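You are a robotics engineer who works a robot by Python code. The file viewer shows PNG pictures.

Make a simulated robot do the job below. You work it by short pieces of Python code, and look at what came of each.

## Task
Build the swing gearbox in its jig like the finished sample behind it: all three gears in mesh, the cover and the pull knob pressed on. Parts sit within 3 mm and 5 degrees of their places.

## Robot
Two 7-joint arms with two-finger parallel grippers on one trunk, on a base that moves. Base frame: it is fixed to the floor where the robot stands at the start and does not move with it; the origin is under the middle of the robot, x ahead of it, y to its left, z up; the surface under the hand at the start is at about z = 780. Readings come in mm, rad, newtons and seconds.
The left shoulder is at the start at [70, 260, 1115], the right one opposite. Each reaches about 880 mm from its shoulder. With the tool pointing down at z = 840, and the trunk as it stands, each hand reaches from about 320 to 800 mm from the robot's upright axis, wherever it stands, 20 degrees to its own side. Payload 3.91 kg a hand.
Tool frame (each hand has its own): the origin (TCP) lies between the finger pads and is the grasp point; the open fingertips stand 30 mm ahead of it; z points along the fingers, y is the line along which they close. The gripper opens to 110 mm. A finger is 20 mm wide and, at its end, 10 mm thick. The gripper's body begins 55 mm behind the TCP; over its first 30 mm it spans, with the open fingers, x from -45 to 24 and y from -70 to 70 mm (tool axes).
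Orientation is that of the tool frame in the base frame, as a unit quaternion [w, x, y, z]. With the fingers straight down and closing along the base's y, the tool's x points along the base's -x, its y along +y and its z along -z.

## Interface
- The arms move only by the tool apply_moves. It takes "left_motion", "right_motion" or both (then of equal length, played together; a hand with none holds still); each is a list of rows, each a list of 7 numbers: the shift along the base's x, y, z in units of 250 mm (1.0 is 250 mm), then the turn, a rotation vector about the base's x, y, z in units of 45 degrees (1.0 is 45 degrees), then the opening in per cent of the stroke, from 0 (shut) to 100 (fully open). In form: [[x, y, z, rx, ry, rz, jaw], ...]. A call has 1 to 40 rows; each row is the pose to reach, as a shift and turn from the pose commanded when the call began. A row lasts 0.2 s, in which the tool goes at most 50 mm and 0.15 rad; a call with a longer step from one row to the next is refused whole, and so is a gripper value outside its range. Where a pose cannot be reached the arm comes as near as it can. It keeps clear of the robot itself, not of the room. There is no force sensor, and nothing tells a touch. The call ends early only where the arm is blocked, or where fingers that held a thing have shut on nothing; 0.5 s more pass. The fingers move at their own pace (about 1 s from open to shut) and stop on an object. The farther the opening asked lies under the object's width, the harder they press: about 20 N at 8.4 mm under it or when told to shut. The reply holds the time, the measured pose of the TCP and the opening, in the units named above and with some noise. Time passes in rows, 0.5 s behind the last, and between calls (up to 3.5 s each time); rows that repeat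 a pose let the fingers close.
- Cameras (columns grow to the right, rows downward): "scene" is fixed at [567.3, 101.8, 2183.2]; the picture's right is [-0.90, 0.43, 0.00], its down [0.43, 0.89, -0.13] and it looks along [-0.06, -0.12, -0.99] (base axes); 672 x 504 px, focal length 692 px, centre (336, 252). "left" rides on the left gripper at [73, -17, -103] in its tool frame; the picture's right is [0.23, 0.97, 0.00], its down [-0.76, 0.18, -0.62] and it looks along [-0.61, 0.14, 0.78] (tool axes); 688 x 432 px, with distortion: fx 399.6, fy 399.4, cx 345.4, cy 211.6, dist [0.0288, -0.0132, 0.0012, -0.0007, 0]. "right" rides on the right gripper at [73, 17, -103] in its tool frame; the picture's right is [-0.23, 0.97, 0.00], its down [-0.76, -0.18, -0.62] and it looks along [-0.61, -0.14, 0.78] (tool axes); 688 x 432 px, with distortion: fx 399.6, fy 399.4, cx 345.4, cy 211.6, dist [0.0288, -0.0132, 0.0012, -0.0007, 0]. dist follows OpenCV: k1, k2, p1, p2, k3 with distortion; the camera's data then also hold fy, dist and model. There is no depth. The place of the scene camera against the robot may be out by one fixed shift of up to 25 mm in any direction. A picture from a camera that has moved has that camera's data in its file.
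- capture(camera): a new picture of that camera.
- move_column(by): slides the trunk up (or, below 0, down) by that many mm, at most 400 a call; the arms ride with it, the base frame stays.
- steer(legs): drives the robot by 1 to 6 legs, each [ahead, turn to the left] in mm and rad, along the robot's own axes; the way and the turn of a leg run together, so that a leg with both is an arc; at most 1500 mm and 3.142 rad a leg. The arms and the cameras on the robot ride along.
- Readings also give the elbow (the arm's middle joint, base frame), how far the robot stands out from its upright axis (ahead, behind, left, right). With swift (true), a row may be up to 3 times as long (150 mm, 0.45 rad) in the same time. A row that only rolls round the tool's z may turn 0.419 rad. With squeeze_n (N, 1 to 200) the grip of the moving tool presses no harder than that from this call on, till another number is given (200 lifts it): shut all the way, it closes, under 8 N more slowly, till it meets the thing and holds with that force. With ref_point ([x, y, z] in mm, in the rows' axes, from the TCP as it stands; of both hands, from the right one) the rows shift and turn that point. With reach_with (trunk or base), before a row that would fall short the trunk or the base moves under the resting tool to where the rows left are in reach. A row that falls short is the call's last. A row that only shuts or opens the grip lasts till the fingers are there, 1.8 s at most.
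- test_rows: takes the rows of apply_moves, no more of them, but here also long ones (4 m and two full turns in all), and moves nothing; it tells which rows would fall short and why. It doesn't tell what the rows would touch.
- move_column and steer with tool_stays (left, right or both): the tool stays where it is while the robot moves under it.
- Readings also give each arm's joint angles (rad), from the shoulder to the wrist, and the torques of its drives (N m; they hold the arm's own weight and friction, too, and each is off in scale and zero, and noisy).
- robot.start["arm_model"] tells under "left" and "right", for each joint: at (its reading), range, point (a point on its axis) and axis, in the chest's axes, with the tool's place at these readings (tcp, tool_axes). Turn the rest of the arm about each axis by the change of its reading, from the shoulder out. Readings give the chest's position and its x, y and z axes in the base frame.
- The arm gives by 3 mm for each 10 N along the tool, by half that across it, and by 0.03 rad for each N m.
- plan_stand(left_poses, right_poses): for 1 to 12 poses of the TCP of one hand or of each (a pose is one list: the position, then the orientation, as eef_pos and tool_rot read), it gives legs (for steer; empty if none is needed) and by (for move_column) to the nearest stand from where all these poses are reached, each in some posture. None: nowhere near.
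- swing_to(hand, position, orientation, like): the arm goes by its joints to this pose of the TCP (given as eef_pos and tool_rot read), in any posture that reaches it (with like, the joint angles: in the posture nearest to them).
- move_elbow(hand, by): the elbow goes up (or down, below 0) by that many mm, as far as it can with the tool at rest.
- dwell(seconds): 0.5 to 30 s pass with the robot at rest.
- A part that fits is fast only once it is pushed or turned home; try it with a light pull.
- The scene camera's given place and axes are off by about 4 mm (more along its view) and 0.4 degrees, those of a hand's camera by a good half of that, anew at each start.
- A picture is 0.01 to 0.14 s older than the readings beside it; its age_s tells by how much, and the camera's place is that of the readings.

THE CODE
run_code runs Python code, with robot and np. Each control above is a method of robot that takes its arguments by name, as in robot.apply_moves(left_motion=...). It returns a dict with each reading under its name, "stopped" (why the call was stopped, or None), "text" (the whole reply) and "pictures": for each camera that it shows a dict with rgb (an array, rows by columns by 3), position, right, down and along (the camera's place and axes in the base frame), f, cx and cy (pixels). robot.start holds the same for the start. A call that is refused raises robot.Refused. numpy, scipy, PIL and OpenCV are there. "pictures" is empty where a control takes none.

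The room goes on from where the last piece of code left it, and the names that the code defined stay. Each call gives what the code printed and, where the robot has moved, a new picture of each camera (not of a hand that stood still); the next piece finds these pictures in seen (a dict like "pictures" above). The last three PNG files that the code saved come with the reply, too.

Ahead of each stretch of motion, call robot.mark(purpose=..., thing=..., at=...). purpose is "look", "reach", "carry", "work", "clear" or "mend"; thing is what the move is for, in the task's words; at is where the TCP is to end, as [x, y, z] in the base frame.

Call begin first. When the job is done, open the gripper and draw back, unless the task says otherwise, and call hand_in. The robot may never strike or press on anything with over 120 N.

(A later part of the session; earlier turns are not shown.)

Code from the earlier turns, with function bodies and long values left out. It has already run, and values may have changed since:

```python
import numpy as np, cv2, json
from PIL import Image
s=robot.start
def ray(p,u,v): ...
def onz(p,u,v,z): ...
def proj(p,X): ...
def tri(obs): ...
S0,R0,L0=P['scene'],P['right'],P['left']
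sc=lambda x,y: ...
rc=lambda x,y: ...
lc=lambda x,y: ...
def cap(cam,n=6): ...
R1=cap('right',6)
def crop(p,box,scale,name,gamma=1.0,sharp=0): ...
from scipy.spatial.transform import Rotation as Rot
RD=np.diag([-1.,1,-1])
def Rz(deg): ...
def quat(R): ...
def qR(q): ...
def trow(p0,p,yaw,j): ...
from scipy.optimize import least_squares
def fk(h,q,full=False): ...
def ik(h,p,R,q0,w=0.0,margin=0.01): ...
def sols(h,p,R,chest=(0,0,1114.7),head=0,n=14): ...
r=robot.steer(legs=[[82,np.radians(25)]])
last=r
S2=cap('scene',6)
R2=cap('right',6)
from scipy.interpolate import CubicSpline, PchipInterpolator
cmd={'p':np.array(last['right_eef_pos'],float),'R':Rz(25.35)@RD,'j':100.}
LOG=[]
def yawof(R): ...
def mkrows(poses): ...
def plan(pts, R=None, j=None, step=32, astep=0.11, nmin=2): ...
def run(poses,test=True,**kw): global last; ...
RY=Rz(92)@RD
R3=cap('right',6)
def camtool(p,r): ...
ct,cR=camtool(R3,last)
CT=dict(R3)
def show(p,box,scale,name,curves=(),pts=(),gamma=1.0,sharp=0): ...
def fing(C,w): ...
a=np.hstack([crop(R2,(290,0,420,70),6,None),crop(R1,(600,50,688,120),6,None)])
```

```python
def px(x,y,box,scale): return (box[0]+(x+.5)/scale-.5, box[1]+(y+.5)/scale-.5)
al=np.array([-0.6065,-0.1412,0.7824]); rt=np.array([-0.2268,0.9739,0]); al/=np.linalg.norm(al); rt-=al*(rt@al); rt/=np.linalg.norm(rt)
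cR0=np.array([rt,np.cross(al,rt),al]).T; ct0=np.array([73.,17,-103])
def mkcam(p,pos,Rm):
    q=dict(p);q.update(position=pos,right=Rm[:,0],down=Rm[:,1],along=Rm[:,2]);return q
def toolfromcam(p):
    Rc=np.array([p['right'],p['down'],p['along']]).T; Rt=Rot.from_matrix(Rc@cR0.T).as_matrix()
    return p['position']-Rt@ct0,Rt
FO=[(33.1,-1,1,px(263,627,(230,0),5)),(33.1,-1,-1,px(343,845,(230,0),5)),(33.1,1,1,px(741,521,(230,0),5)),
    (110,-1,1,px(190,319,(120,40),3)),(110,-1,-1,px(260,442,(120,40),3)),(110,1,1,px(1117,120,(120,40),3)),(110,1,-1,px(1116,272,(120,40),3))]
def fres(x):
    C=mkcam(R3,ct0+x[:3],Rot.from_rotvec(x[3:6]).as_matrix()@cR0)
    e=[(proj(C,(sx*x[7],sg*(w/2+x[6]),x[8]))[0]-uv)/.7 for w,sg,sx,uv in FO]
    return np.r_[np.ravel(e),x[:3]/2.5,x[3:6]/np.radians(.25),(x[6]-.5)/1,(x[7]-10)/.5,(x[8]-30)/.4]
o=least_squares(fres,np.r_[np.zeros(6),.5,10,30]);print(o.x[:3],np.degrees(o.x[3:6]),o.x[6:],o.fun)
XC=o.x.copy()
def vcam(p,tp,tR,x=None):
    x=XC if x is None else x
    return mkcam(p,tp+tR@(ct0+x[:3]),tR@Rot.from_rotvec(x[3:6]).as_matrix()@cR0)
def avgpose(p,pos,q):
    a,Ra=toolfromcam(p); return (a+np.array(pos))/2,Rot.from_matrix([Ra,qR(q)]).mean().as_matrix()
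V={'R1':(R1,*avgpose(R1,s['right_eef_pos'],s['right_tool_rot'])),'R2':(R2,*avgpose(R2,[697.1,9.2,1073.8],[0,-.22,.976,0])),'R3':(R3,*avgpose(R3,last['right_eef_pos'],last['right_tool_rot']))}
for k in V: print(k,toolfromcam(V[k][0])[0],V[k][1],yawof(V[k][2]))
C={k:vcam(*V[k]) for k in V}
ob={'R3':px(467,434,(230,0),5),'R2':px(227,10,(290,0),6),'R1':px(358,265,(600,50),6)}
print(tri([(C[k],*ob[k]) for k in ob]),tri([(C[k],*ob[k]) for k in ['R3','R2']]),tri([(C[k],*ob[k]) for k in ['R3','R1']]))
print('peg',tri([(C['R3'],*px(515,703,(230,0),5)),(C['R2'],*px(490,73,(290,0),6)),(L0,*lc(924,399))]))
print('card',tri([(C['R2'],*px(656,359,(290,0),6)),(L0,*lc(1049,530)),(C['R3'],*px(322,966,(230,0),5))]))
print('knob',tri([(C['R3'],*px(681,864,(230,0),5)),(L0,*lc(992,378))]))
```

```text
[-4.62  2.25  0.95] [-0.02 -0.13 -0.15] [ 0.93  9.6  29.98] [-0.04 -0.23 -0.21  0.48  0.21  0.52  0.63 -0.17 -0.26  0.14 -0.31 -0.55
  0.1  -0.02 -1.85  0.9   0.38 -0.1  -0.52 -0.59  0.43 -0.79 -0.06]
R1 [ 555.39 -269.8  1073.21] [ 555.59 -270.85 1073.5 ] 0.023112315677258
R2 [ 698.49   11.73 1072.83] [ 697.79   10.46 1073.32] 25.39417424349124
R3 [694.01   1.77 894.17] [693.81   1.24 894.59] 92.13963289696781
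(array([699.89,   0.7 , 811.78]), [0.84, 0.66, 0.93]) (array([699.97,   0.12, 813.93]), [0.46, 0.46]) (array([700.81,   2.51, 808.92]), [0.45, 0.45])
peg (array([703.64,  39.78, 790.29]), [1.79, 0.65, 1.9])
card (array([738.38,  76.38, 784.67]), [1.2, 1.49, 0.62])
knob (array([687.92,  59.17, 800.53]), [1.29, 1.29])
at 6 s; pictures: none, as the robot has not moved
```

```python
from scipy.ndimage import map_coordinates
def circ(c,r,n=72):
    t=np.linspace(0,2*np.pi,n+1); return np.stack([c[0]+r*np.cos(t),c[1]+r*np.sin(t),np.full(n+1,float(c[2]))],1)
def samp(img,uv): return map_coordinates(img,[uv[:,1],uv[:,0]],order=1,mode='nearest')
def rectify(Cm,c,z,half,ppm=16,sharp=1,gamma=1,hy=None):
    hy=half if hy is None else hy
    gx=(np.arange(int(2*half*ppm))+.5)/ppm-half; gy=(np.arange(int(2*hy*ppm))+.5)/ppm-hy
    X,Y=np.meshgrid(c[0]-gx,c[1]+gy)   # picture right = -x, down = +y
    uv=proj(Cm,np.stack([X.ravel(),Y.ravel(),np.full(X.size,z)],1)).astype(np.float32).reshape(X.shape+(2,))
    a=Cm['rgbf'];a=a+sharp*(a-cv2.GaussianBlur(a,(0,0),1.3))
    a=np.clip(cv2.remap(a,uv[...,0],uv[...,1],cv2.INTER_CUBIC),0,255)
    return (255*(a/255)**gamma).astype(np.uint8)
def gearpoly(c,N,rt,ph,h=None,wt=.28,wr=.66):
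    h=rt*2.25/(N/2+1) if h is None else h
    k=np.arange(N)[:,None]; t=(ph+2*np.pi/N*(k+np.array([-wr/2,-wt/2,wt/2,wr/2]))).ravel()
    r=np.tile([rt-h,rt,rt,rt-h],N)
    return np.stack([c[0]+r*np.cos(t),c[1]+r*np.sin(t),np.full(len(t),float(c[2]))],1)
SS=8
def rast(polys,box):
    m=np.zeros(((box[3]-box[1])*SS,(box[2]-box[0])*SS),np.uint8)
    for q in polys:
        cv2.fillPoly(m,[np.round(((q-np.array(box[:2])+.5)*SS-.5)*16).astype(np.int32)],255,cv2.LINE_8,4)
    return m
def soft(m,sig):
    a=cv2.resize(m.astype(np.float32)/255,(m.shape[1]//SS,m.shape[0]//SS),interpolation=cv2.INTER_AREA)
    return cv2.GaussianBlur(a,(0,0),sig)
def gearres(Cm,c,N,rt,ph,th,box,W,sig=1.0,h=None,wt=.28,wr=.66,tilt=(0,0)):
    G=gearpoly(c,N,rt,ph,h,wt,wr)
    G[:,2]+=tilt[0]*(G[:,0]-c[0])+tilt[1]*(G[:,1]-c[1])
    top=soft(rast([proj(Cm,G)],box),sig); al=soft(rast([proj(Cm,G-[0,0,d]) for d in np.linspace(0,th,16)],box),sig)
    I=Cm['rgbf'][box[1]:box[3],box[0]:box[2]][W]
    yy,xx=np.nonzero(W); a=np.arctan2(yy-W.shape[0]/2,xx-W.shape[1]/2)
    B=np.stack([a*0+1]+[f(k*a) for k in (1,2,3) for f in (np.cos,np.sin)],1)
    A=np.hstack([B*top[W][:,None],B[:,:3]*(al-top)[W][:,None],B*(1-al)[W][:,None]])
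    co=np.linalg.solve(A.T@A+1e-3*np.eye(A.shape[1]),A.T@I)
    return (A@co-I).ravel()
def gearwin(Cm,c,rt,excl=(),out=2.5):
    uv=proj(Cm,circ(c,rt+out)); box=(max(0,int(uv[:,0].min())-4),max(0,int(uv[:,1].min())-4),int(uv[:,0].max())+5,int(uv[:,1].max())+5)
    W=(rast([uv],box)>0)&~(rast([proj(Cm,circ(c,rt-4.5))]+list(excl),box)>0)
    return box,W[SS//2::SS,SS//2::SS]
def lm(f,x0,st,it=12):
    x=np.array(x0,float);st=np.array(st,float);r=f(x);lam=1e-3
    for _ in range(it):
        J=np.stack([(f(x+np.eye(len(x))[i]*st[i])-f(x-np.eye(len(x))[i]*st[i]))/2 for i in range(len(x))],1)
        H=J.T@J; ok=False
        for k in range(5):
            d=-np.linalg.solve(H+lam*np.diag(np.diag(H))+1e-9*np.eye(len(x)),J.T@r); r2=f(x+d*st)
            if r2@r2<r@r: x=x+d*st;r=r2;lam/=3;ok=True;break
            lam=lam*8+1e-3
        if not ok or np.abs(d).max()<.05: break
    return x,float(np.sqrt(np.mean(r**2)))
def teeth(Cm,c,r,feat):
    v=samp(feat,proj(Cm,circ(c,r,720)[:-1])); F=np.fft.rfft(v); k=20+np.argmax(np.abs(F[20:60])); return k,-np.angle(F[k])/k,abs(F[k])/360
Cm=C['R3']; fb=Cm['rgbf'][...,2]-Cm['rgbf'][...,0]
hub=onz(Cm,*ob['R3'],811.5);print(hub)
E=np.array([onz(Cm,*px(*q,(230,0),5),790) for q in [(243,325),(708,338),(475,97),(478,571)]]);print(E)
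c=np.array([(E[0,0]+E[1,0])/2,(E[2,1]+E[3,1])/2,790]); N,ph,am=teeth(Cm,c,21.5,fb);print(c,N,ph,am)
box,W=gearwin(Cm,c,23,[proj(Cm,circ(onz(Cm,*px(343,90,(230,0),5),790),3.5))])
x,e=lm(lambda x:gearres(Cm,(x[0],x[1],790),N,x[2],x[3],x[4],box,W,x[5],x[6],x[7],x[8]),[c[0],c[1],23,ph,5,1,2.7,.28,.66],[.1,.1,.1,.004,.4,.1,.15,.04,.04]);print(x,e)
show(Cm,(260,0,390,130),8,'a.png',[proj(Cm,gearpoly((x[0],x[1],790),N,x[2],x[3],*x[6:9]))]+[proj(Cm,circ((x[0],x[1],z),r_)) for z,r_ in [(790,5.7),(810,5.7),(810,2.5)]],gamma=.7,sharp=1);
```

```text
[700.73   1.15 811.5 ]
[[723.33  -6.15 790.  ]
 [676.94   4.04 790.  ]
 [695.38 -22.61 790.  ]
 [705.71  24.52 790.  ]]
[700.14   0.96 790.  ] 36 0.05309319496154785 10.699233
[700.77   1.08  23.72   0.05   4.19   1.3    2.33   0.25   0.68] 4.5701157983519956
at 6 s; pictures: a.png
```

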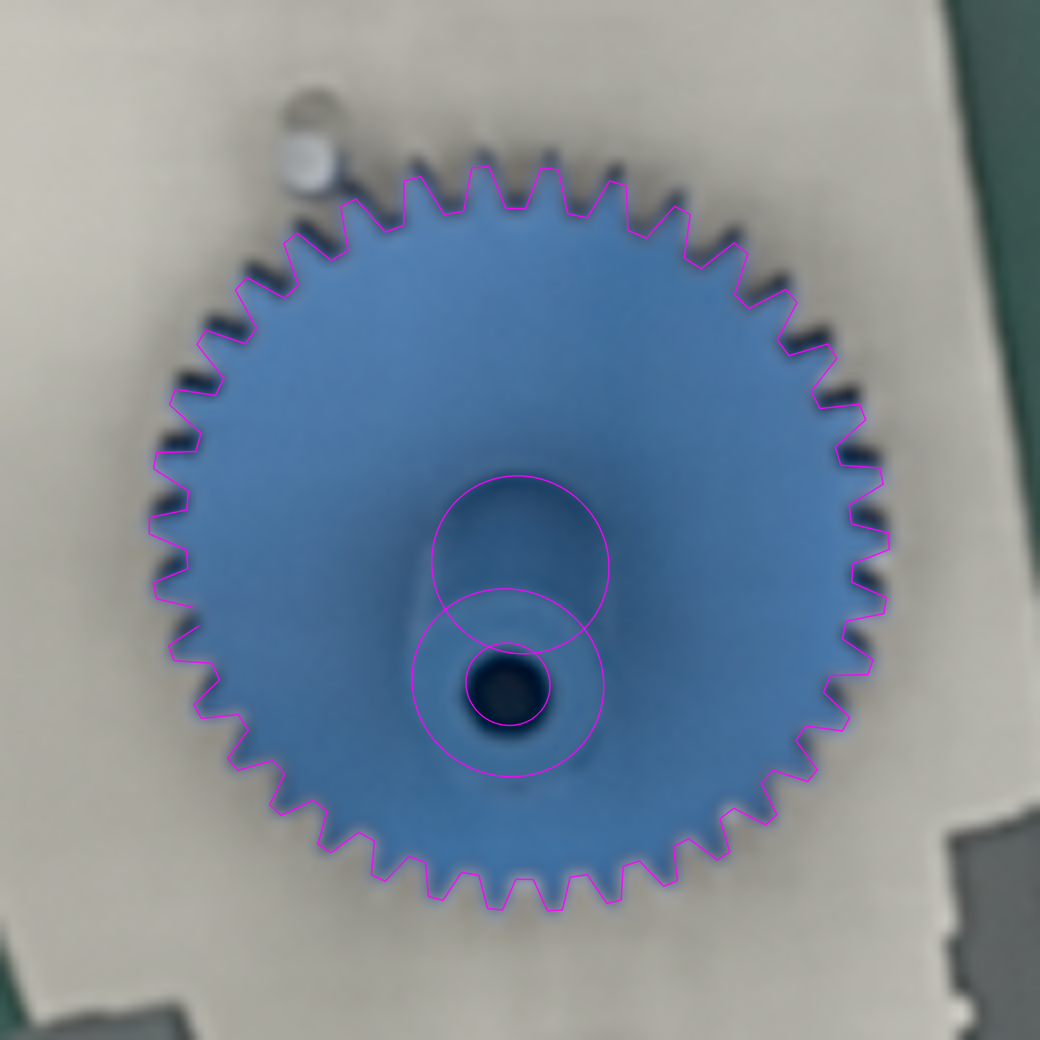

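```python
cmd['p']=np.array([693.6,1.2,894.6]); cmd['R']=Rz(92.08)@RD; RY=cmd['R'].copy()
V['R3']=(R3,cmd['p'].copy(),cmd['R'].copy())
def snap(name,n=6):
    p=cap('right',n); V[name]=(p,cmd['p'].copy(),cmd['R'].copy()); C[name]=vcam(*V[name]); p['last']=last
    a,Ra=toolfromcam(p); print(name,'cam reading-cmd',a-cmd['p'],np.degrees(Rot.from_matrix(Ra@cmd['R'].T).as_rotvec()))
    return C[name]
robot.mark(purpose="reach",thing="blue gear",at=[700.6,1.1,824.5])
run(plan([(700,1.1,852),(700.6,1.1,824.5)],step=24))
Cm=snap('R4')
show(Cm,(200,30,480,250),4,'a.png',[proj(Cm,gearpoly((700.57,1.04,790),36,x[2],x[3],*x[6:9]))]+[proj(Cm,circ((700.57,1.04,z),r_)) for z,r_ in [(790,6),(811.7,6),(811.7,2.5)]],gamma=.7,sharp=1);
xb=x.copy()
```

```text
t 7.0 stopped None cmd [700.6   1.1 824.5] meas-cmd [-0.5 -0.7 -0.1] rot err deg [-0.17  0.32 -0.14] w 33.1
  q [1.843, 0.541, -2.171, 1.653, -1.098, 0.201, 1.496] tau [17.99, -1.49, 7.08, -1.43, 0.2, -0.03, 0.06] elbow [624.7, -202.7, 1192.2] chest [79.7, 18.6, 1114.7]
R4 cam reading-cmd [ 0.39  0.64 -0.08] [-0.1   0.19 -0.15]
at 7 s; pictures: scene, right, a.png
```

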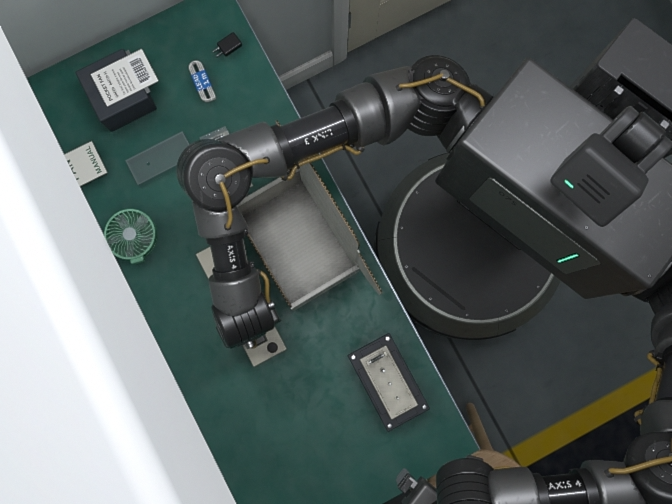

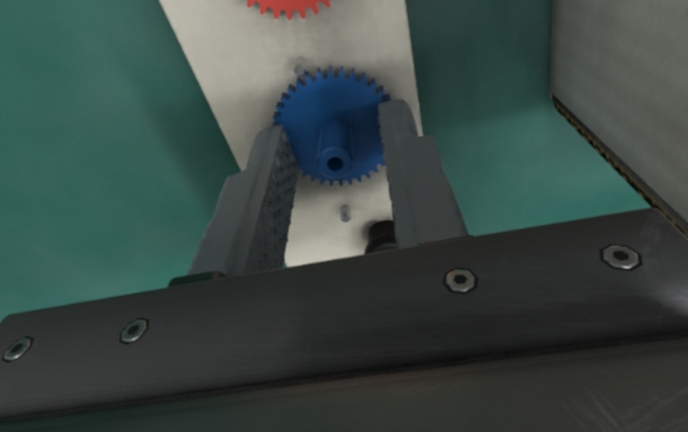

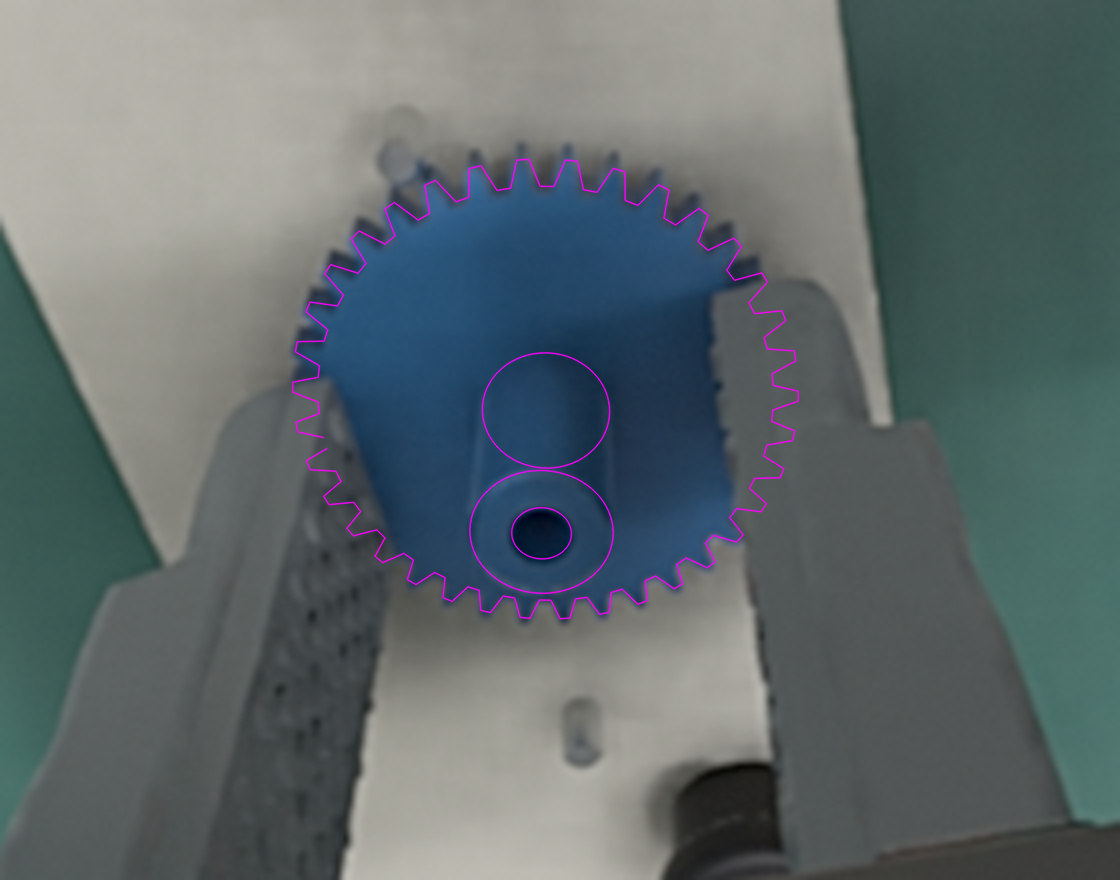

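```python
run([(cmd['p'],cmd['R'],0)],test=False)
snap('R5',3)
assert 8<last['right_width']<14
robot.mark(purpose="carry",thing="blue gear",at=[610,150,890])
run(plan([(700.6,1.1,850),(690,22,880),(610,150,890)],step=36))
Cm=snap('R6')
crop(Cm,(250,30,688,260),3,'a.png',gamma=.8,sharp=1);
```

```text
t 7.9 stopped None cmd [700.6   1.1 824.5] meas-cmd [-0.2  1.3 -0.1] rot err deg [-0.17  0.32 -0.14] w 11.1
  q [1.845, 0.541, -2.171, 1.655, -1.1, 0.201, 1.497] tau [17.72, -2.69, 7.14, -2.38, 0.09, 0.08, -0.12] elbow [624.7, -202.7, 1192.2] chest [79.6, 18.7, 1114.7]
R5 cam reading-cmd [-1.27  0.29  2.21] [-0.03  0.21 -0.13]
t 10.0 stopped None cmd [610. 150. 890.] meas-cmd [-0.2  0.6  0.3] rot err deg [-0.09  0.24 -0.14] w 11.1
  q [1.906, 0.204, -1.997, 1.651, -1.192, 0.304, 1.843] tau [17.98, 0.76, 7.72, -1.67, 0.08, 0.02, 0.07] elbow [600.9, -77.8, 1226.5] chest [79.1, 18.4, 1114.6]
R6 cam reading-cmd [-1.82  2.74 -0.54] [ 0.01  0.22 -0.19]
at 10 s; pictures: scene, right, a.png
```

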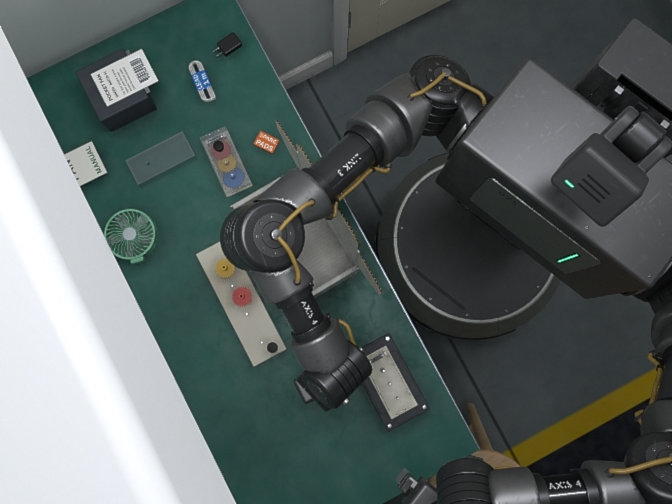

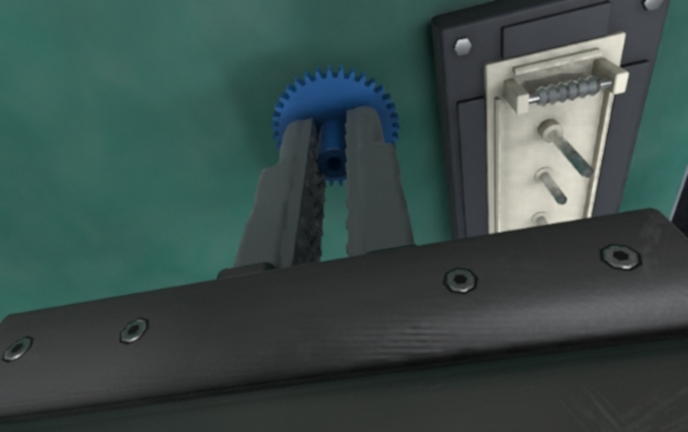

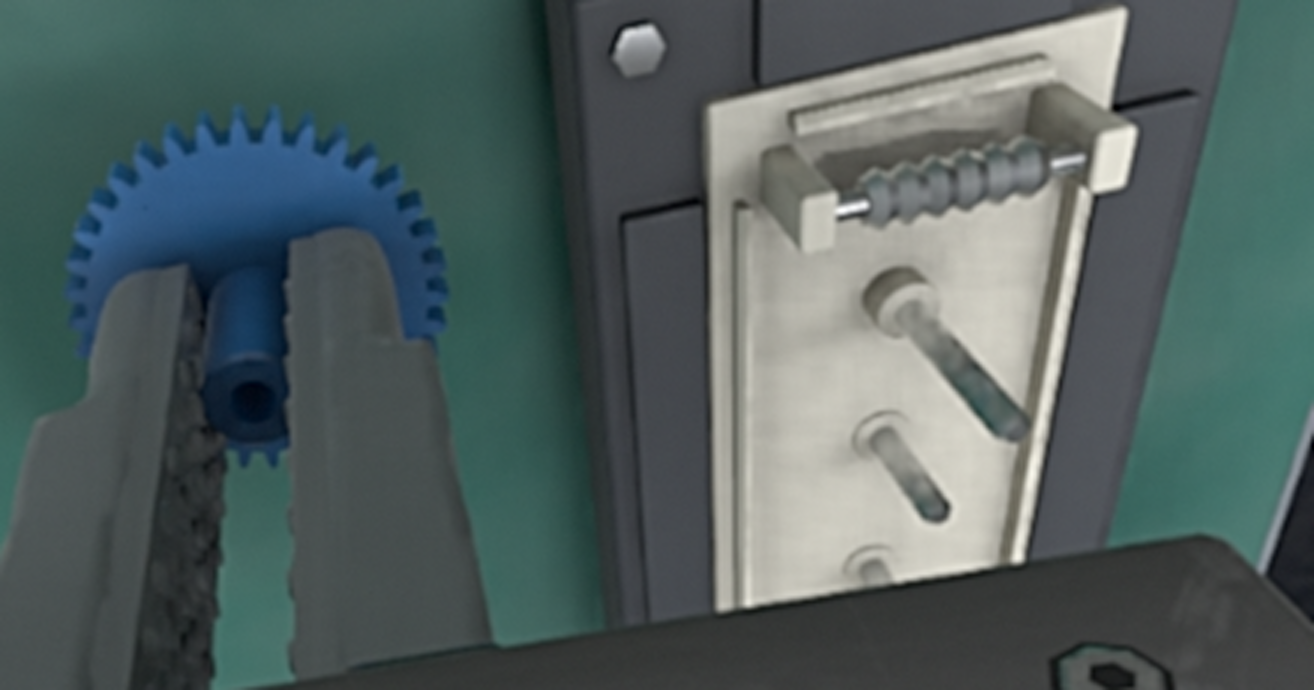

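```python
robot.mark(purpose="carry",thing="blue gear",at=[556,208,885])
run(plan([(556,208,885)],step=36))
Cm=snap('R7')
crop(Cm,(330,0,580,230),5,'a.png',gamma=.8,sharp=1);
crop(C['R6'],(420,0,680,230),5,'b.png',gamma=.8,sharp=1);
```

```text
t 11.2 stopped None cmd [556. 208. 885.] meas-cmd [-0.4 -0.6 -1.6] rot err deg [-0.17  0.32 -0.14] w 11.1
  q [1.873, 0.045, -1.929, 1.609, -1.215, 0.293, 1.972] tau [17.22, 2.42, 7.74, -1.88, 0.19, 0.05, -0.02] elbow [577.5, -20.6, 1218.7] chest [79.2, 18.4, 1114.6]
R7 cam reading-cmd [-1.15  1.93 -0.73] [-0.04  0.31 -0.28]
at 11 s; pictures: scene, right, a.png, b.png
```

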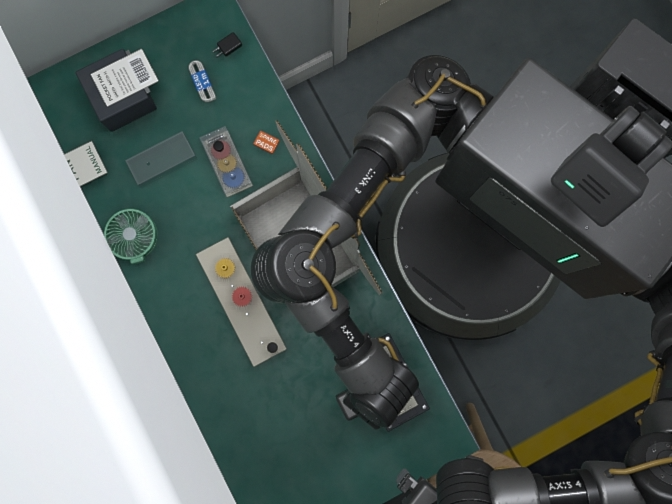

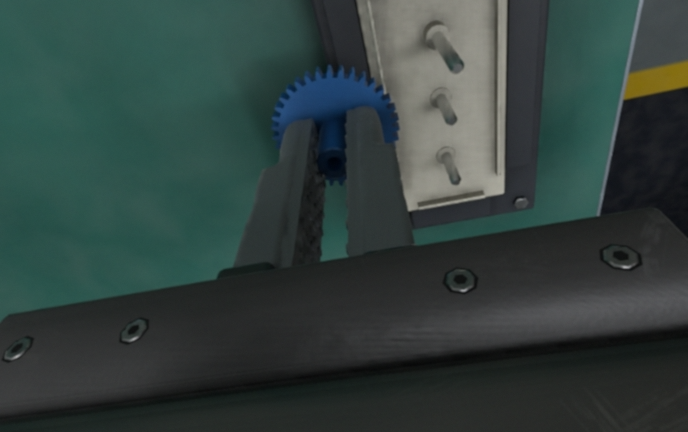

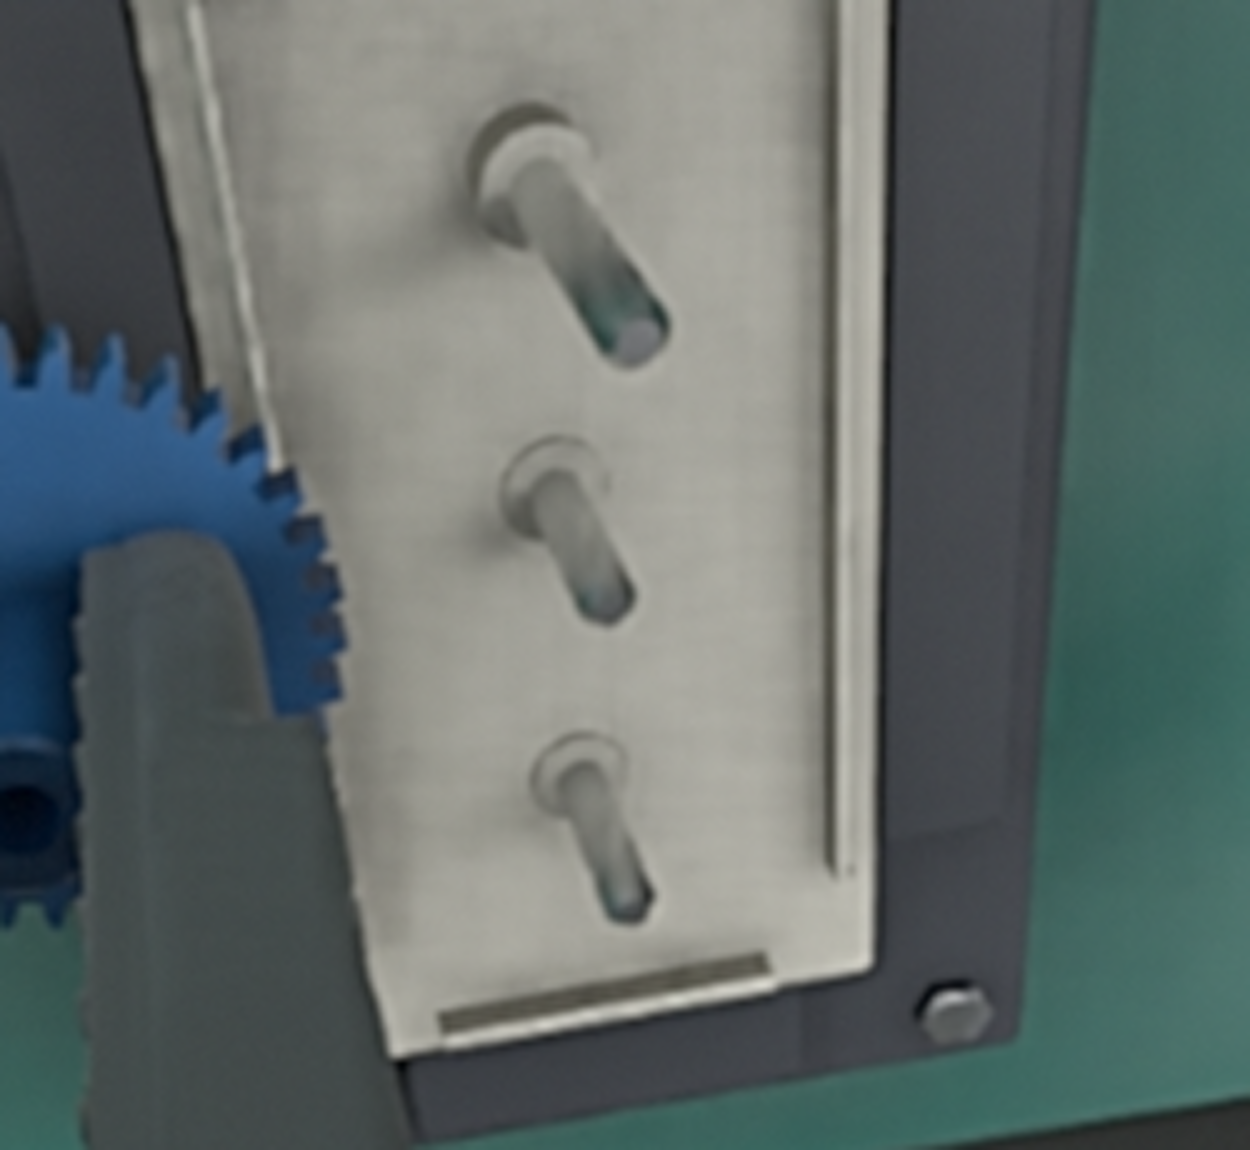

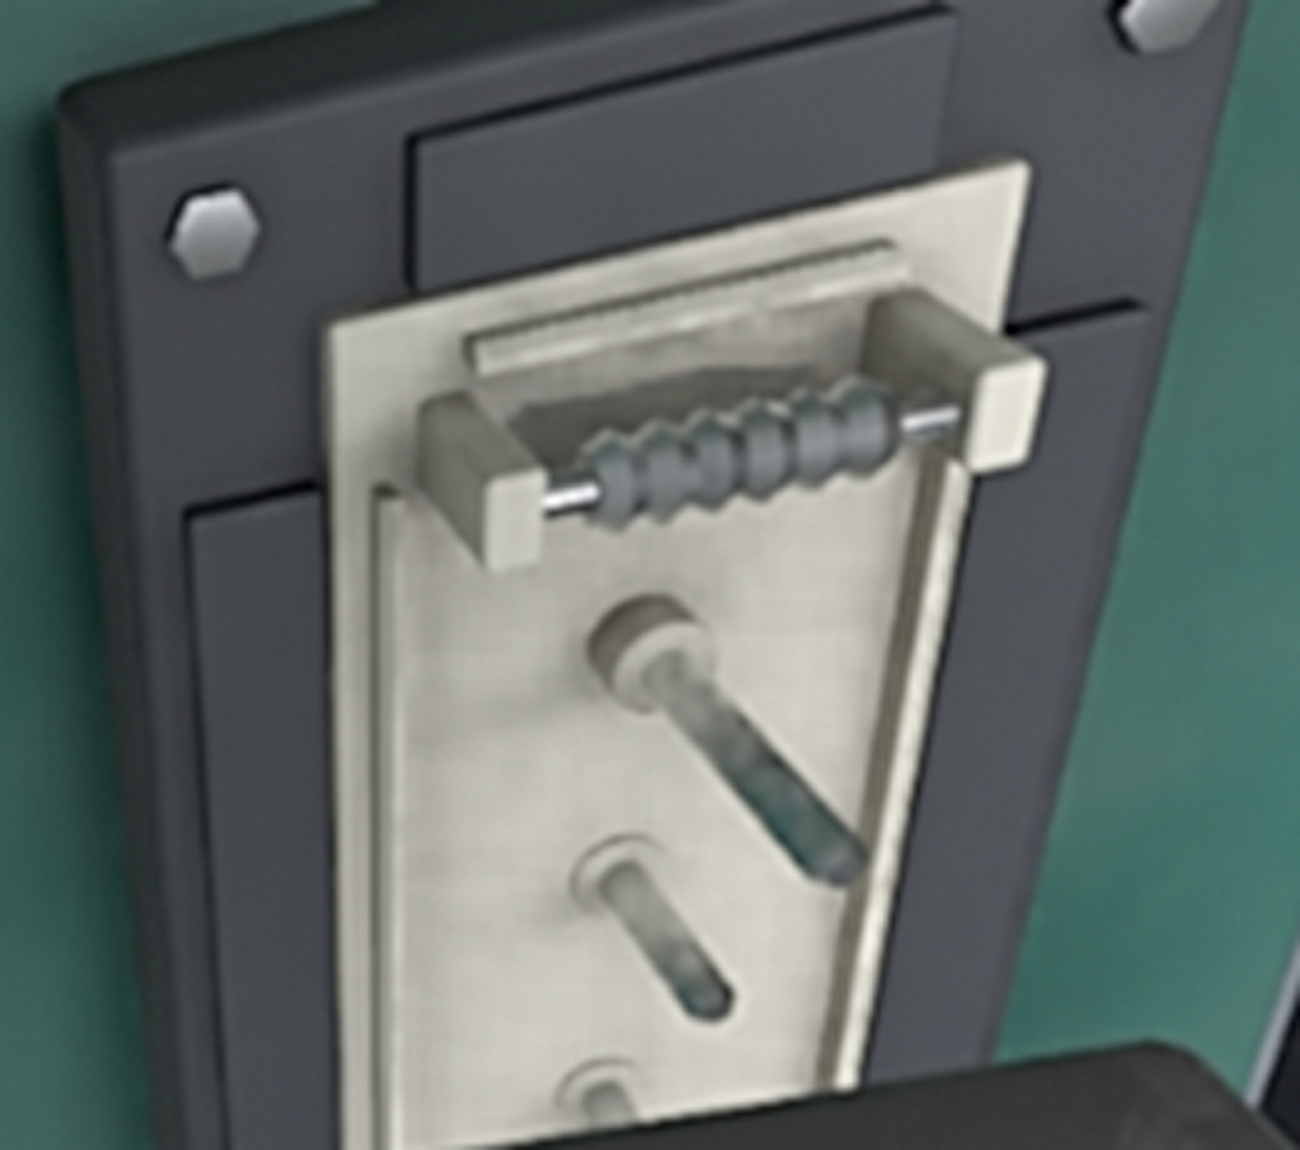

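```python
def tooldat(name):
    p,tp,tR=V[name]; a,Ra=toolfromcam(p); r=p['last']
    T_,R_=fk('right',r['right_joint angles']); Rc=np.array(r['chest axes']).T
    return tp,a,np.array(r['right_eef_pos']),Rc@T_+r['chest position'],Ra,qR(r['right_tool_rot']),Rc@R_
def setC(name):
    tp,a,b,c_,Ra,Rb,Rk=tooldat(name)
    Rm=Rot.from_matrix([Ra,Rb]).mean(weights=[2,1]).as_matrix()
    C[name]=vcam(V[name][0],tp,Rm); C[name]['tp']=tp; C[name]['tR']=Rm
    return C[name]
for k in ['R4','R5','R6','R7']:
    d=tooldat(k);print(k,d[1]-d[0],d[2]-d[0],d[3]-d[0],[np.degrees(Rot.from_matrix(M@RY.T).as_rotvec()) for M in d[4:]]);setC(k)
p7=lambda x,y:(C['R7'],*px(x,y,(330,0),5)); p6=lambda x,y:(C['R6'],*px(x,y,(420,0),5))
print('red tip',tri([p7(636,341),p6(845,868)]))
print('red boss top',tri([p7(536,181),p6(664,665)]))
print('yel tip',tri([p7(606,598),p6(709,998)]))
print('yel boss',tri([p7(557,492),p6(622,880)]))
print('blue boss',tri([p7(580,779),p6(603,1099)]))
for z in (795,797,799): print(z,onz(*p7(580,779),z),onz(*p7(557,492),z),[onz(*q,z-1) for q in [p7(391,1060),p7(875,966),p6(329,323),p6(1031,160)]])
def solveT(name,c_tool,N,rt,ph,th,shape,excl_w):
    Cm=C[name]; c=Cm['tp']+Cm['tR']@np.array(c_tool)
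    box,W=gearwin(Cm,c,rt,fmask(Cm,excl_w))
    x,e=lm(lambda x:gearres(Cm,x[:3],N,rt,x[3],th,box,W,*shape),[*c,ph],[.1,.1,.3,.004])
    return x,e,Cm['tR'].T@(x[:3]-Cm['tp'])
def fmask(Cm,w):
    out=[]
    for sg in (-1,1):
        P_=np.array([(sx*11.5,sg*y,z) for sx in(-1,1) for y,z in [(w/2-.8,31),(w/2+13,31),(w/2-.8,-20),(w/2+20,-20),(w/2+18,15)]])
        out.append(cv2.convexHull(proj(Cm,Cm['tp']+P_@Cm['tR'].T).astype(np.float32))[:,0].astype(float))
    return out
for k,w in [('R4',33),('R5',11),('R7',11)]:
    print(k,solveT(k,(0,0,34.5),36,xb[2],xb[3],4.5,xb[5:9],w))
```

```text
R4 [ 0.39  0.64 -0.08] [-0.5 -0.7 -0.1] [-1.1   0.95  0.28] [array([-0.1 ,  0.19, -0.15]), array([-0.17,  0.32, -0.14]), array([-0.02,  0.31, -0.09])]
R5 [-1.27  0.29  2.21] [-0.2  1.3 -0.1] [-1.36  0.78  1.17] [array([-0.03,  0.21, -0.13]), array([-0.17,  0.32, -0.14]), array([-0.1 ,  0.25, -0.07])]
R6 [-1.82  2.74 -0.54] [-0.2  0.6  0.3] [-1.9   1.22 -0.86] [array([ 0.01,  0.22, -0.19]), array([-0.09,  0.24, -0.14]), array([-0.15,  0.23, -0.2 ])]
R7 [-1.15  1.93 -0.73] [-0.4 -0.6 -1.6] [-1.51  1.21 -0.66] [array([-0.04,  0.31, -0.28]), array([-0.17,  0.32, -0.14]), array([-0.07,  0.23, -0.26])]
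red tip (array([510.27, 192.28, 850.  ]), [0.27, 0.27])
red boss top (array([510.64, 191.62, 814.16]), [0.01, 0.01])
yel tip (array([509.07, 221.52, 830.11]), [0.14, 0.14])
yel boss (array([509.2 , 221.31, 808.55]), [0.06, 0.06])
blue boss (array([508.53, 252.03, 809.85]), [0.11, 0.11])
795 [505.86 261.37 795.  ] [506.86 227.48 795.  ] [array([530.16, 297.83, 794.  ]), array([472.31, 294.85, 794.  ]), array([537.96, 159.15, 794.  ]), array([474.62, 156.71, 794.  ])]
797 [506.21 260.1  797.  ] [507.2  226.56 797.  ] [array([530.26, 296.19, 796.  ]), array([473.  , 293.23, 796.  ]), array([538.52, 158.36, 796.  ]), array([475.82, 155.94, 796.  ])]
799 [506.56 258.83 799.  ] [507.54 225.64 799.  ] [array([530.36, 294.55, 798.  ]), array([473.7 , 291.62, 798.  ]), array([539.08, 157.57, 798.  ]), array([477.02, 155.18, 798.  ])]
R4 (array([700.58,   0.78, 790.8 ,   0.06]), 6.6160313835216655, array([ 0.26, -0.11, 33.7 ]))
R5 (array([700.6 ,   0.58, 790.92,   0.06]), 8.097034605044367, array([ 0.48, -0.13, 33.58]))
R7 (array([556.07, 207.61, 851.71,   0.06]), 7.375438993005393, array([ 0.36, -0.24, 33.29]))
at 11 s; pictures: none, as the robot has not moved
```

```python
robot.mark(purpose="carry",thing="blue gear",at=[508.4,252.9,873.5])
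run(plan([(514,248,880),(508.4,252.9,873.5)],step=26))
snap('R8');Cm=setC('R8')
d=tooldat('R8');print(d[1]-d[0],d[2]-d[0],d[3]-d[0])
crop(Cm,(230,0,440,200),6,'a.png',gamma=.8,sharp=1);
```

```text
t 12.5 stopped None cmd [508.4 252.9 873.5] meas-cmd [ 0.2 -0.4 -1.2] rot err deg [ 0.16 -0.16 -0.14] w 11.1
  q [1.85, -0.098, -1.909, 1.555, -1.204, 0.281, 2.068] tau [17.53, 2.85, 7.96, -2.4, 0.24, 0.13, 0.07] elbow [552.7, 25.9, 1211.9] chest [79.2, 18.4, 1114.3]
R8 cam reading-cmd [-0.09  0.72  0.16] [ 0.18 -0.09 -0.32]
[-0.09  0.72  0.16] [ 0.2 -0.4 -1.2] [-1.38  1.35 -0.72]
at 12 s; pictures: scene, right, a.png
```

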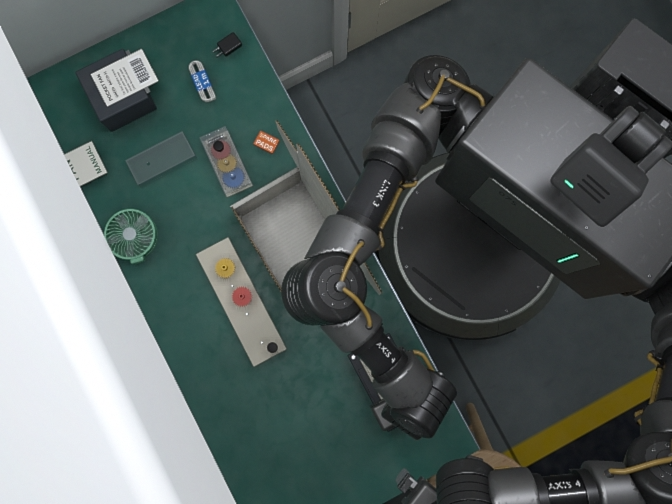

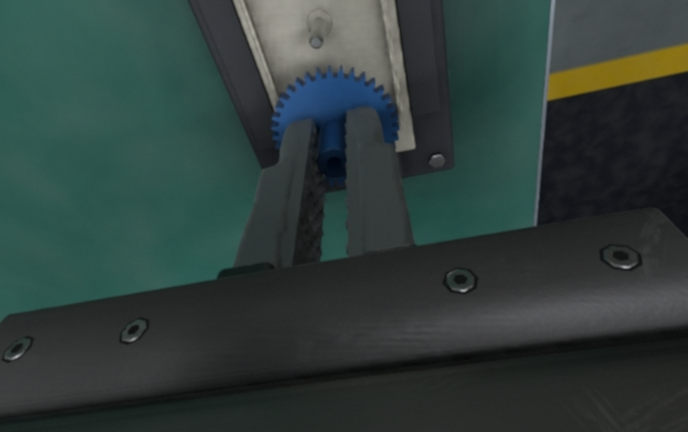

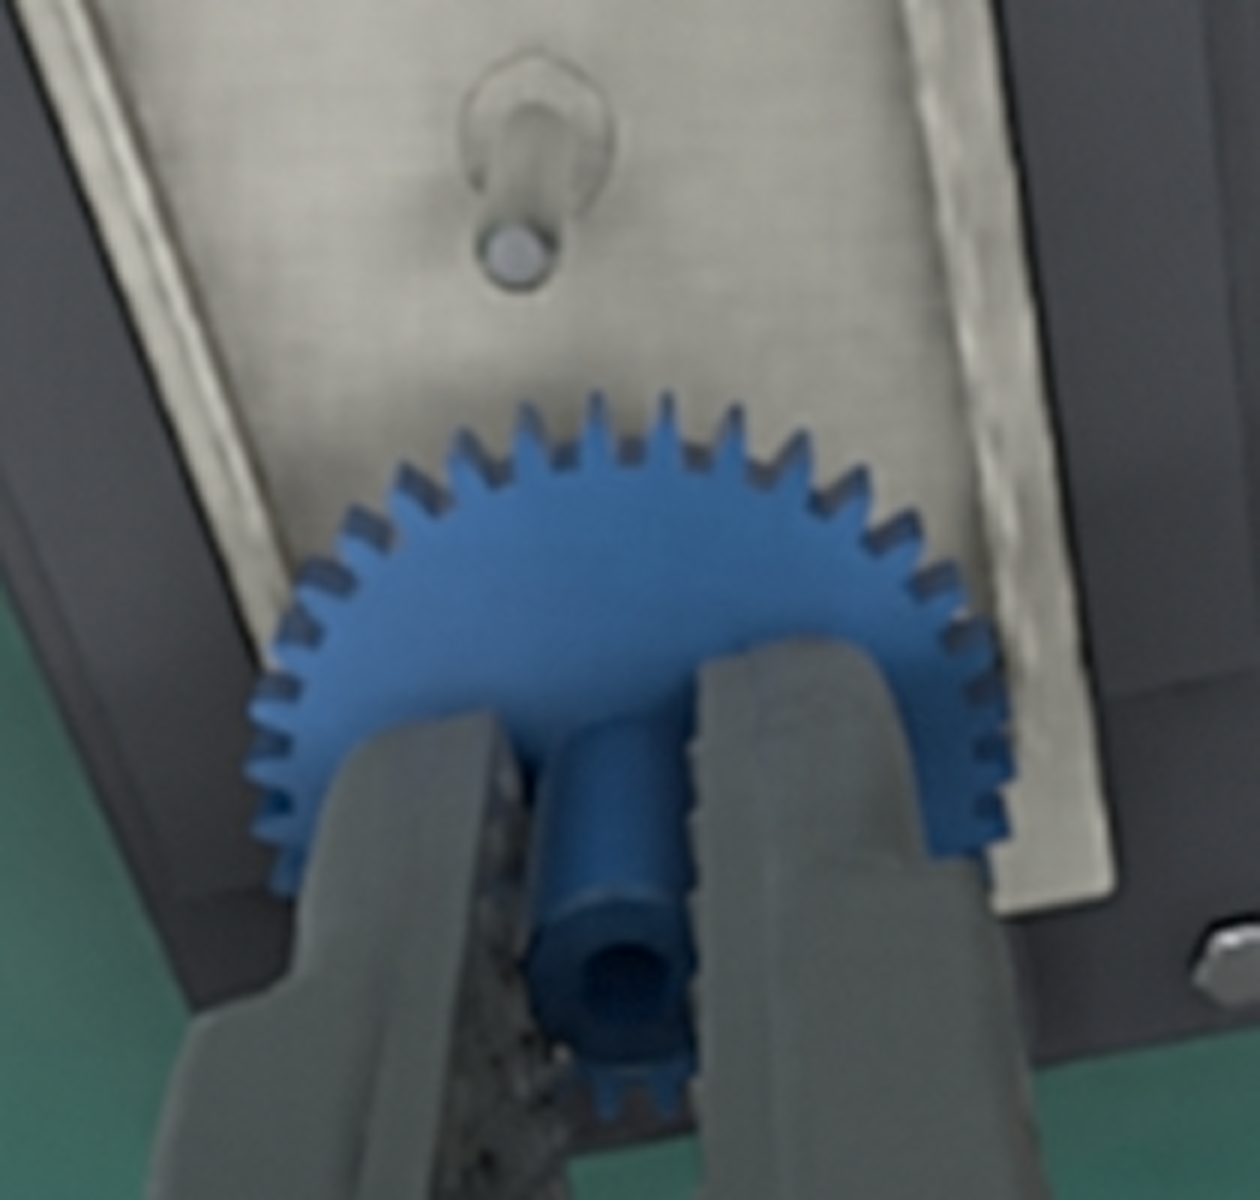

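```python
JN=['x','y','z','yaw','dr','db','hw','y0','y1','hb','hr','ts','tl','sx','sy0','sy1','sz']
J0=np.array([509.2,221.4,807.5,2.5,29.7,31.2,27.5,-67,65,1.2,6.5,22.5,42.5,38,-73,73,0.])
def jpts(J):
    x,y,z,yaw,dr,db,hw,y0,y1,hb,hr,ts,tl,sx,sy0,sy1,sz=J
    D={'rt':(0,-dr,tl),'rb':(0,-dr,hr),'yt':(0,0,ts),'yb':(0,0,hb),'bt':(0,db,ts),'bb':(0,db,hb),
       'c+-':(hw,y0,0),'c--':(-hw,y0,0),'c++':(hw,y1,0),'c-+':(-hw,y1,0),'s+-':(sx,sy0,sz),'s--':(-sx,sy0,sz),'s++':(sx,sy1,sz),'s-+':(-sx,sy1,sz)}
    M=Rz(yaw); return {k:M@np.array(v)+[x,y,z] for k,v in D.items()}
JO={}
def addobs(v,box,sc_,D):
    JO.setdefault(v,{}).update({k:(np.array(px(q[0],q[1],box,sc_)),q[2] if len(q)>2 else .4) for k,q in D.items()})
addobs('R6',(420,0),5,{'rt':(845,868,.7),'rb':(664,665,.6),'yt':(712,1003,1),'yb':(622,880,.6),'bb':(603,1099,1),'c+-':(329,323),'c--':(1031,160),'s+-':(216,234)})
addobs('R7',(330,0),5,{'rt':(636,341,.3),'rb':(536,181,.6),'yt':(608,603,.8),'yb':(557,492,.6),'bb':(580,779,.6),'bt':(631,907,.8),'c++':(391,1060),'c-+':(875,966),'s-+':(957,1017)})
addobs('R8',(230,0),6,{'yt':(516,256,.25),'yb':(537,140,.6),'c-+':(1116,890),'s-+':(1243,966,.6)})
addobs('S2',(335,325),9,{'s+-':(165,288,.15),'s--':(473,123,.15),'s-+':(803,737,.2),'s++':(490,906,.2),'c+-':(223,312,.25),'c--':(457,184,.25),'c-+':(749,717,.25),'c++':(511,851,.25)})
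def ba(verbose=True):
    vs=list(JO)
    def cams(x):
        xc=XC.copy(); xc[:6]=x[17:23]; out={}
        for i,v in enumerate(vs):
            d=x[26+6*i:32+6*i]; dR=Rot.from_rotvec(d[3:]).as_matrix()
            if v[0]=='S': out[v]=mkcam(S2,S2['position']+d[:3],dR@np.array([S2['right'],S2['down'],S2['along']]).T)
            else:
                out[v]=vcam(V[v][0],C[v]['tp']+d[:3],dR@C[v]['tR'],xc); out[v]['tp']=C[v]['tp']+d[:3]; out[v]['tR']=dR@C[v]['tR']
        return out
    def f(x):
        Pn=jpts(x[:17]);cs=cams(x);e=[fres(x[17:26]),(x[:17]-J0)/30]
        for i,v in enumerate(vs):
            d=x[26+6*i:32+6*i]
            e.append(np.r_[d[:3]/15,d[3:]/.007] if v[0]=='S' else np.r_[d[:3]/.45,d[3:]/.001])
            ks=list(JO[v]); uv=proj(cs[v],[Pn[k] for k in ks])
            e.append(np.ravel([(uv[j]-JO[v][k][0])/JO[v][k][1] for j,k in enumerate(ks)]))
        return np.concatenate(e)
    o=least_squares(f,np.r_[J0,XC,np.zeros(6*len(vs))],x_scale='jac')
    sd=np.sqrt(np.diag(np.linalg.inv(o.jac.T@o.jac)))
    if verbose:
        print({k:(round(float(a),2),round(float(b),2)) for k,a,b in zip(JN,o.x,sd)},'chi2',round(2*o.cost,1),'cam',o.x[17:20],np.degrees(o.x[20:23]))
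        for i,v in enumerate(vs): print(v,o.x[26+6*i:29+6*i],np.degrees(o.x[29+6*i:32+6*i]))
    return o.x[:17],cams(o.x)
J,CB=ba()
C['t']=CB['R8']; g=solveT('t',(0.3,-.2,33.5),36,xb[2],xb[3],4.5,xb[5:9],11); print(g)
print('pin',jpts(J)['bt'],'gear',g[0][:3],'need',jpts(J)['bt']-g[0][:3])
```

```text
{'x': (509.15, 0.33), 'y': (222.99, 0.62), 'z': (805.64, 1.32), 'yaw': (2.87, 0.14), 'dr': (30.58, 0.34), 'db': (32.55, 0.38), 'hw': (28.8, 0.17), 'y0': (-69.43, 0.4), 'y1': (64.1, 0.53), 'hb': (-1.22, 0.62), 'hr': (5.75, 0.63), 'ts': (22.61, 0.65), 'tl': (43.44, 0.6), 'sx': (38.52, 0.21), 'sy0': (-79.58, 0.46), 'sy1': (74.1, 0.6), 'sz': (-1.23, 0.5)} chi2 312.8 cam [-4.75  3.98  1.39] [ 0.56 -0.15  0.09]
R6 [-0.36  0.62 -1.09] [-0.01 -0.05  0.02]
R7 [ 0.6  -0.88  1.3 ] [ 0.    0.01 -0.02]
R8 [-0.24  0.27 -0.24] [ 0.01 -0.   -0.01]
S2 [ 0.22 -5.57 26.67] [ 0.38 -0.13  0.36]
(array([508.09, 252.79, 840.36,   0.07]), 9.75688391629259, array([ 0.48,  0.15, 32.9 ]))
pin [507.52 255.49 828.25] gear [508.09 252.79 840.36] need [ -0.57   2.7  -12.1 ]
at 12 s; pictures: none, as the robot has not moved
```

```python
def resid(J,CB):
    Pn=jpts(J)
    for v in JO:
        print(v,{k:np.round(proj(CB[v],Pn[k])[0]-JO[v][k][0],1).tolist() for k in JO[v]})
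resid(J,CB)
so=JO.pop('S2'); J2,CB2=ba(); resid(J2,CB2); JO['S2']=so
for k in so: print(k,onz(S2,*so[k][0],800))
for q in [(432,409),(492,528),(561,656)]: print(onz(S2,*px(*q,(335,325),9),815))
p8=lambda x,y:(C['R8'],*px(x,y,(230,0),6))
print(tri([p7(875,966),p8(1116,890)]),tri([p7(957,1017),p8(1243,966)]),tri([p7(608,603),p8(516,256)]),tri([p7(557,492),p8(537,140)]))
a=np.hstack([rectify(C[k],(509,222),807,42,6,hy=85) for k in ['R6','R7','R8']]);Image.fromarray(a).save('a.png')
```

```text
R6 {'rt': [0.1, 0.8], 'rb': [0.2, -1.0], 'yt': [-0.3, 0.4], 'yb': [-0.4, -1.2], 'bb': [0.5, -0.9], 'c+-': [1.3, 0.5], 'c--': [-1.1, -0.4], 's+-': [0.1, 0.4]}
R7 {'rt': [-0.2, -0.1], 'rb': [0.7, 0.7], 'yt': [0.5, 0.1], 'yb': [0.6, 0.0], 'bb': [2.1, -0.0], 'bt': [1.7, -0.1], 'c++': [-4.5, 0.8], 'c-+': [0.7, 0.2], 's-+': [1.3, -1.0]}
R8 {'yt': [0.0, -0.1], 'yb': [0.6, 1.0], 'c-+': [-0.5, 0.2], 's-+': [0.5, -0.7]}
S2 {'s+-': [0.2, -0.2], 's--': [-0.4, -0.0], 's-+': [-0.1, 0.4], 's++': [0.7, 0.3], 'c+-': [0.4, -0.6], 'c--': [-0.4, -0.0], 'c-+': [-0.7, 0.5], 'c++': [0.3, -0.4]}
{'x': (509.09, 0.33), 'y': (223.14, 0.64), 'z': (807.55, 1.37), 'yaw': (3.41, 0.16), 'dr': (31.08, 0.36), 'db': (32.72, 0.39), 'hw': (28.33, 0.18), 'y0': (-70.45, 0.43), 'y1': (63.6, 0.57), 'hb': (-2.42, 0.64), 'hr': (5.23, 0.64), 'ts': (21.1, 0.67), 'tl': (42.52, 0.61), 'sx': (37.72, 0.25), 'sy0': (-80.2, 0.52), 'sy1': (76.0, 0.71), 'sz': (-3.39, 0.65)} chi2 197.2 cam [-3.65  3.62  1.77] [ 0.46 -0.6  -0.  ]
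R6 [-0.28  0.28 -1.1 ] [-0.02 -0.06  0.02]
R7 [ 0.56 -0.71  1.16] [0.03 0.02 0.  ]
R8 [-0.28  0.43 -0.05] [ 0.02  0.   -0.02]
R6 {'rt': [-0.2, 1.7], 'rb': [0.2, -0.4], 'yt': [-0.8, 0.5], 'yb': [-0.6, -0.9], 'bb': [0.5, -0.8], 'c+-': [1.9, 0.7], 'c--': [-1.5, -1.0], 's+-': [0.1, -0.0]}
R7 {'rt': [-0.4, -0.1], 'rb': [0.3, 0.1], 'yt': [0.5, 0.1], 'yb': [0.5, -0.1], 'bb': [2.5, -0.1], 'bt': [2.0, -0.2], 'c++': [-3.0, 1.0], 'c-+': [1.2, -0.0], 's-+': [0.0, -0.3]}
R8 {'yt': [0.1, -0.1], 'yb': [0.3, 0.7], 'c-+': [-0.3, -0.2], 's-+': [0.1, 0.6]}
s+- [549.24 141.35 800.  ]
s-- [472.43 138.25 800.  ]
s-+ [465.99 288.25 800.  ]
s++ [543.22 291.1  800.  ]
c+- [540.02 151.54 800.  ]
c-- [481.46 148.69 800.  ]
c-+ [474.69 279.36 800.  ]
c++ [533.98 282.6  800.  ]
[508.52 189.23 815.  ]
[507.97 217.61 815.  ]
[506.51 248.41 815.  ]
(array([476.75, 284.71, 806.68]), [0.08, 0.08]) (array([467.17, 294.06, 806.39]), [0.01, 0.01]) (array([509.17, 222.05, 830.49]), [0.14, 0.14]) (array([509.04, 221.51, 807.96]), [0.02, 0.02])
at 12 s; pictures: a.png
```

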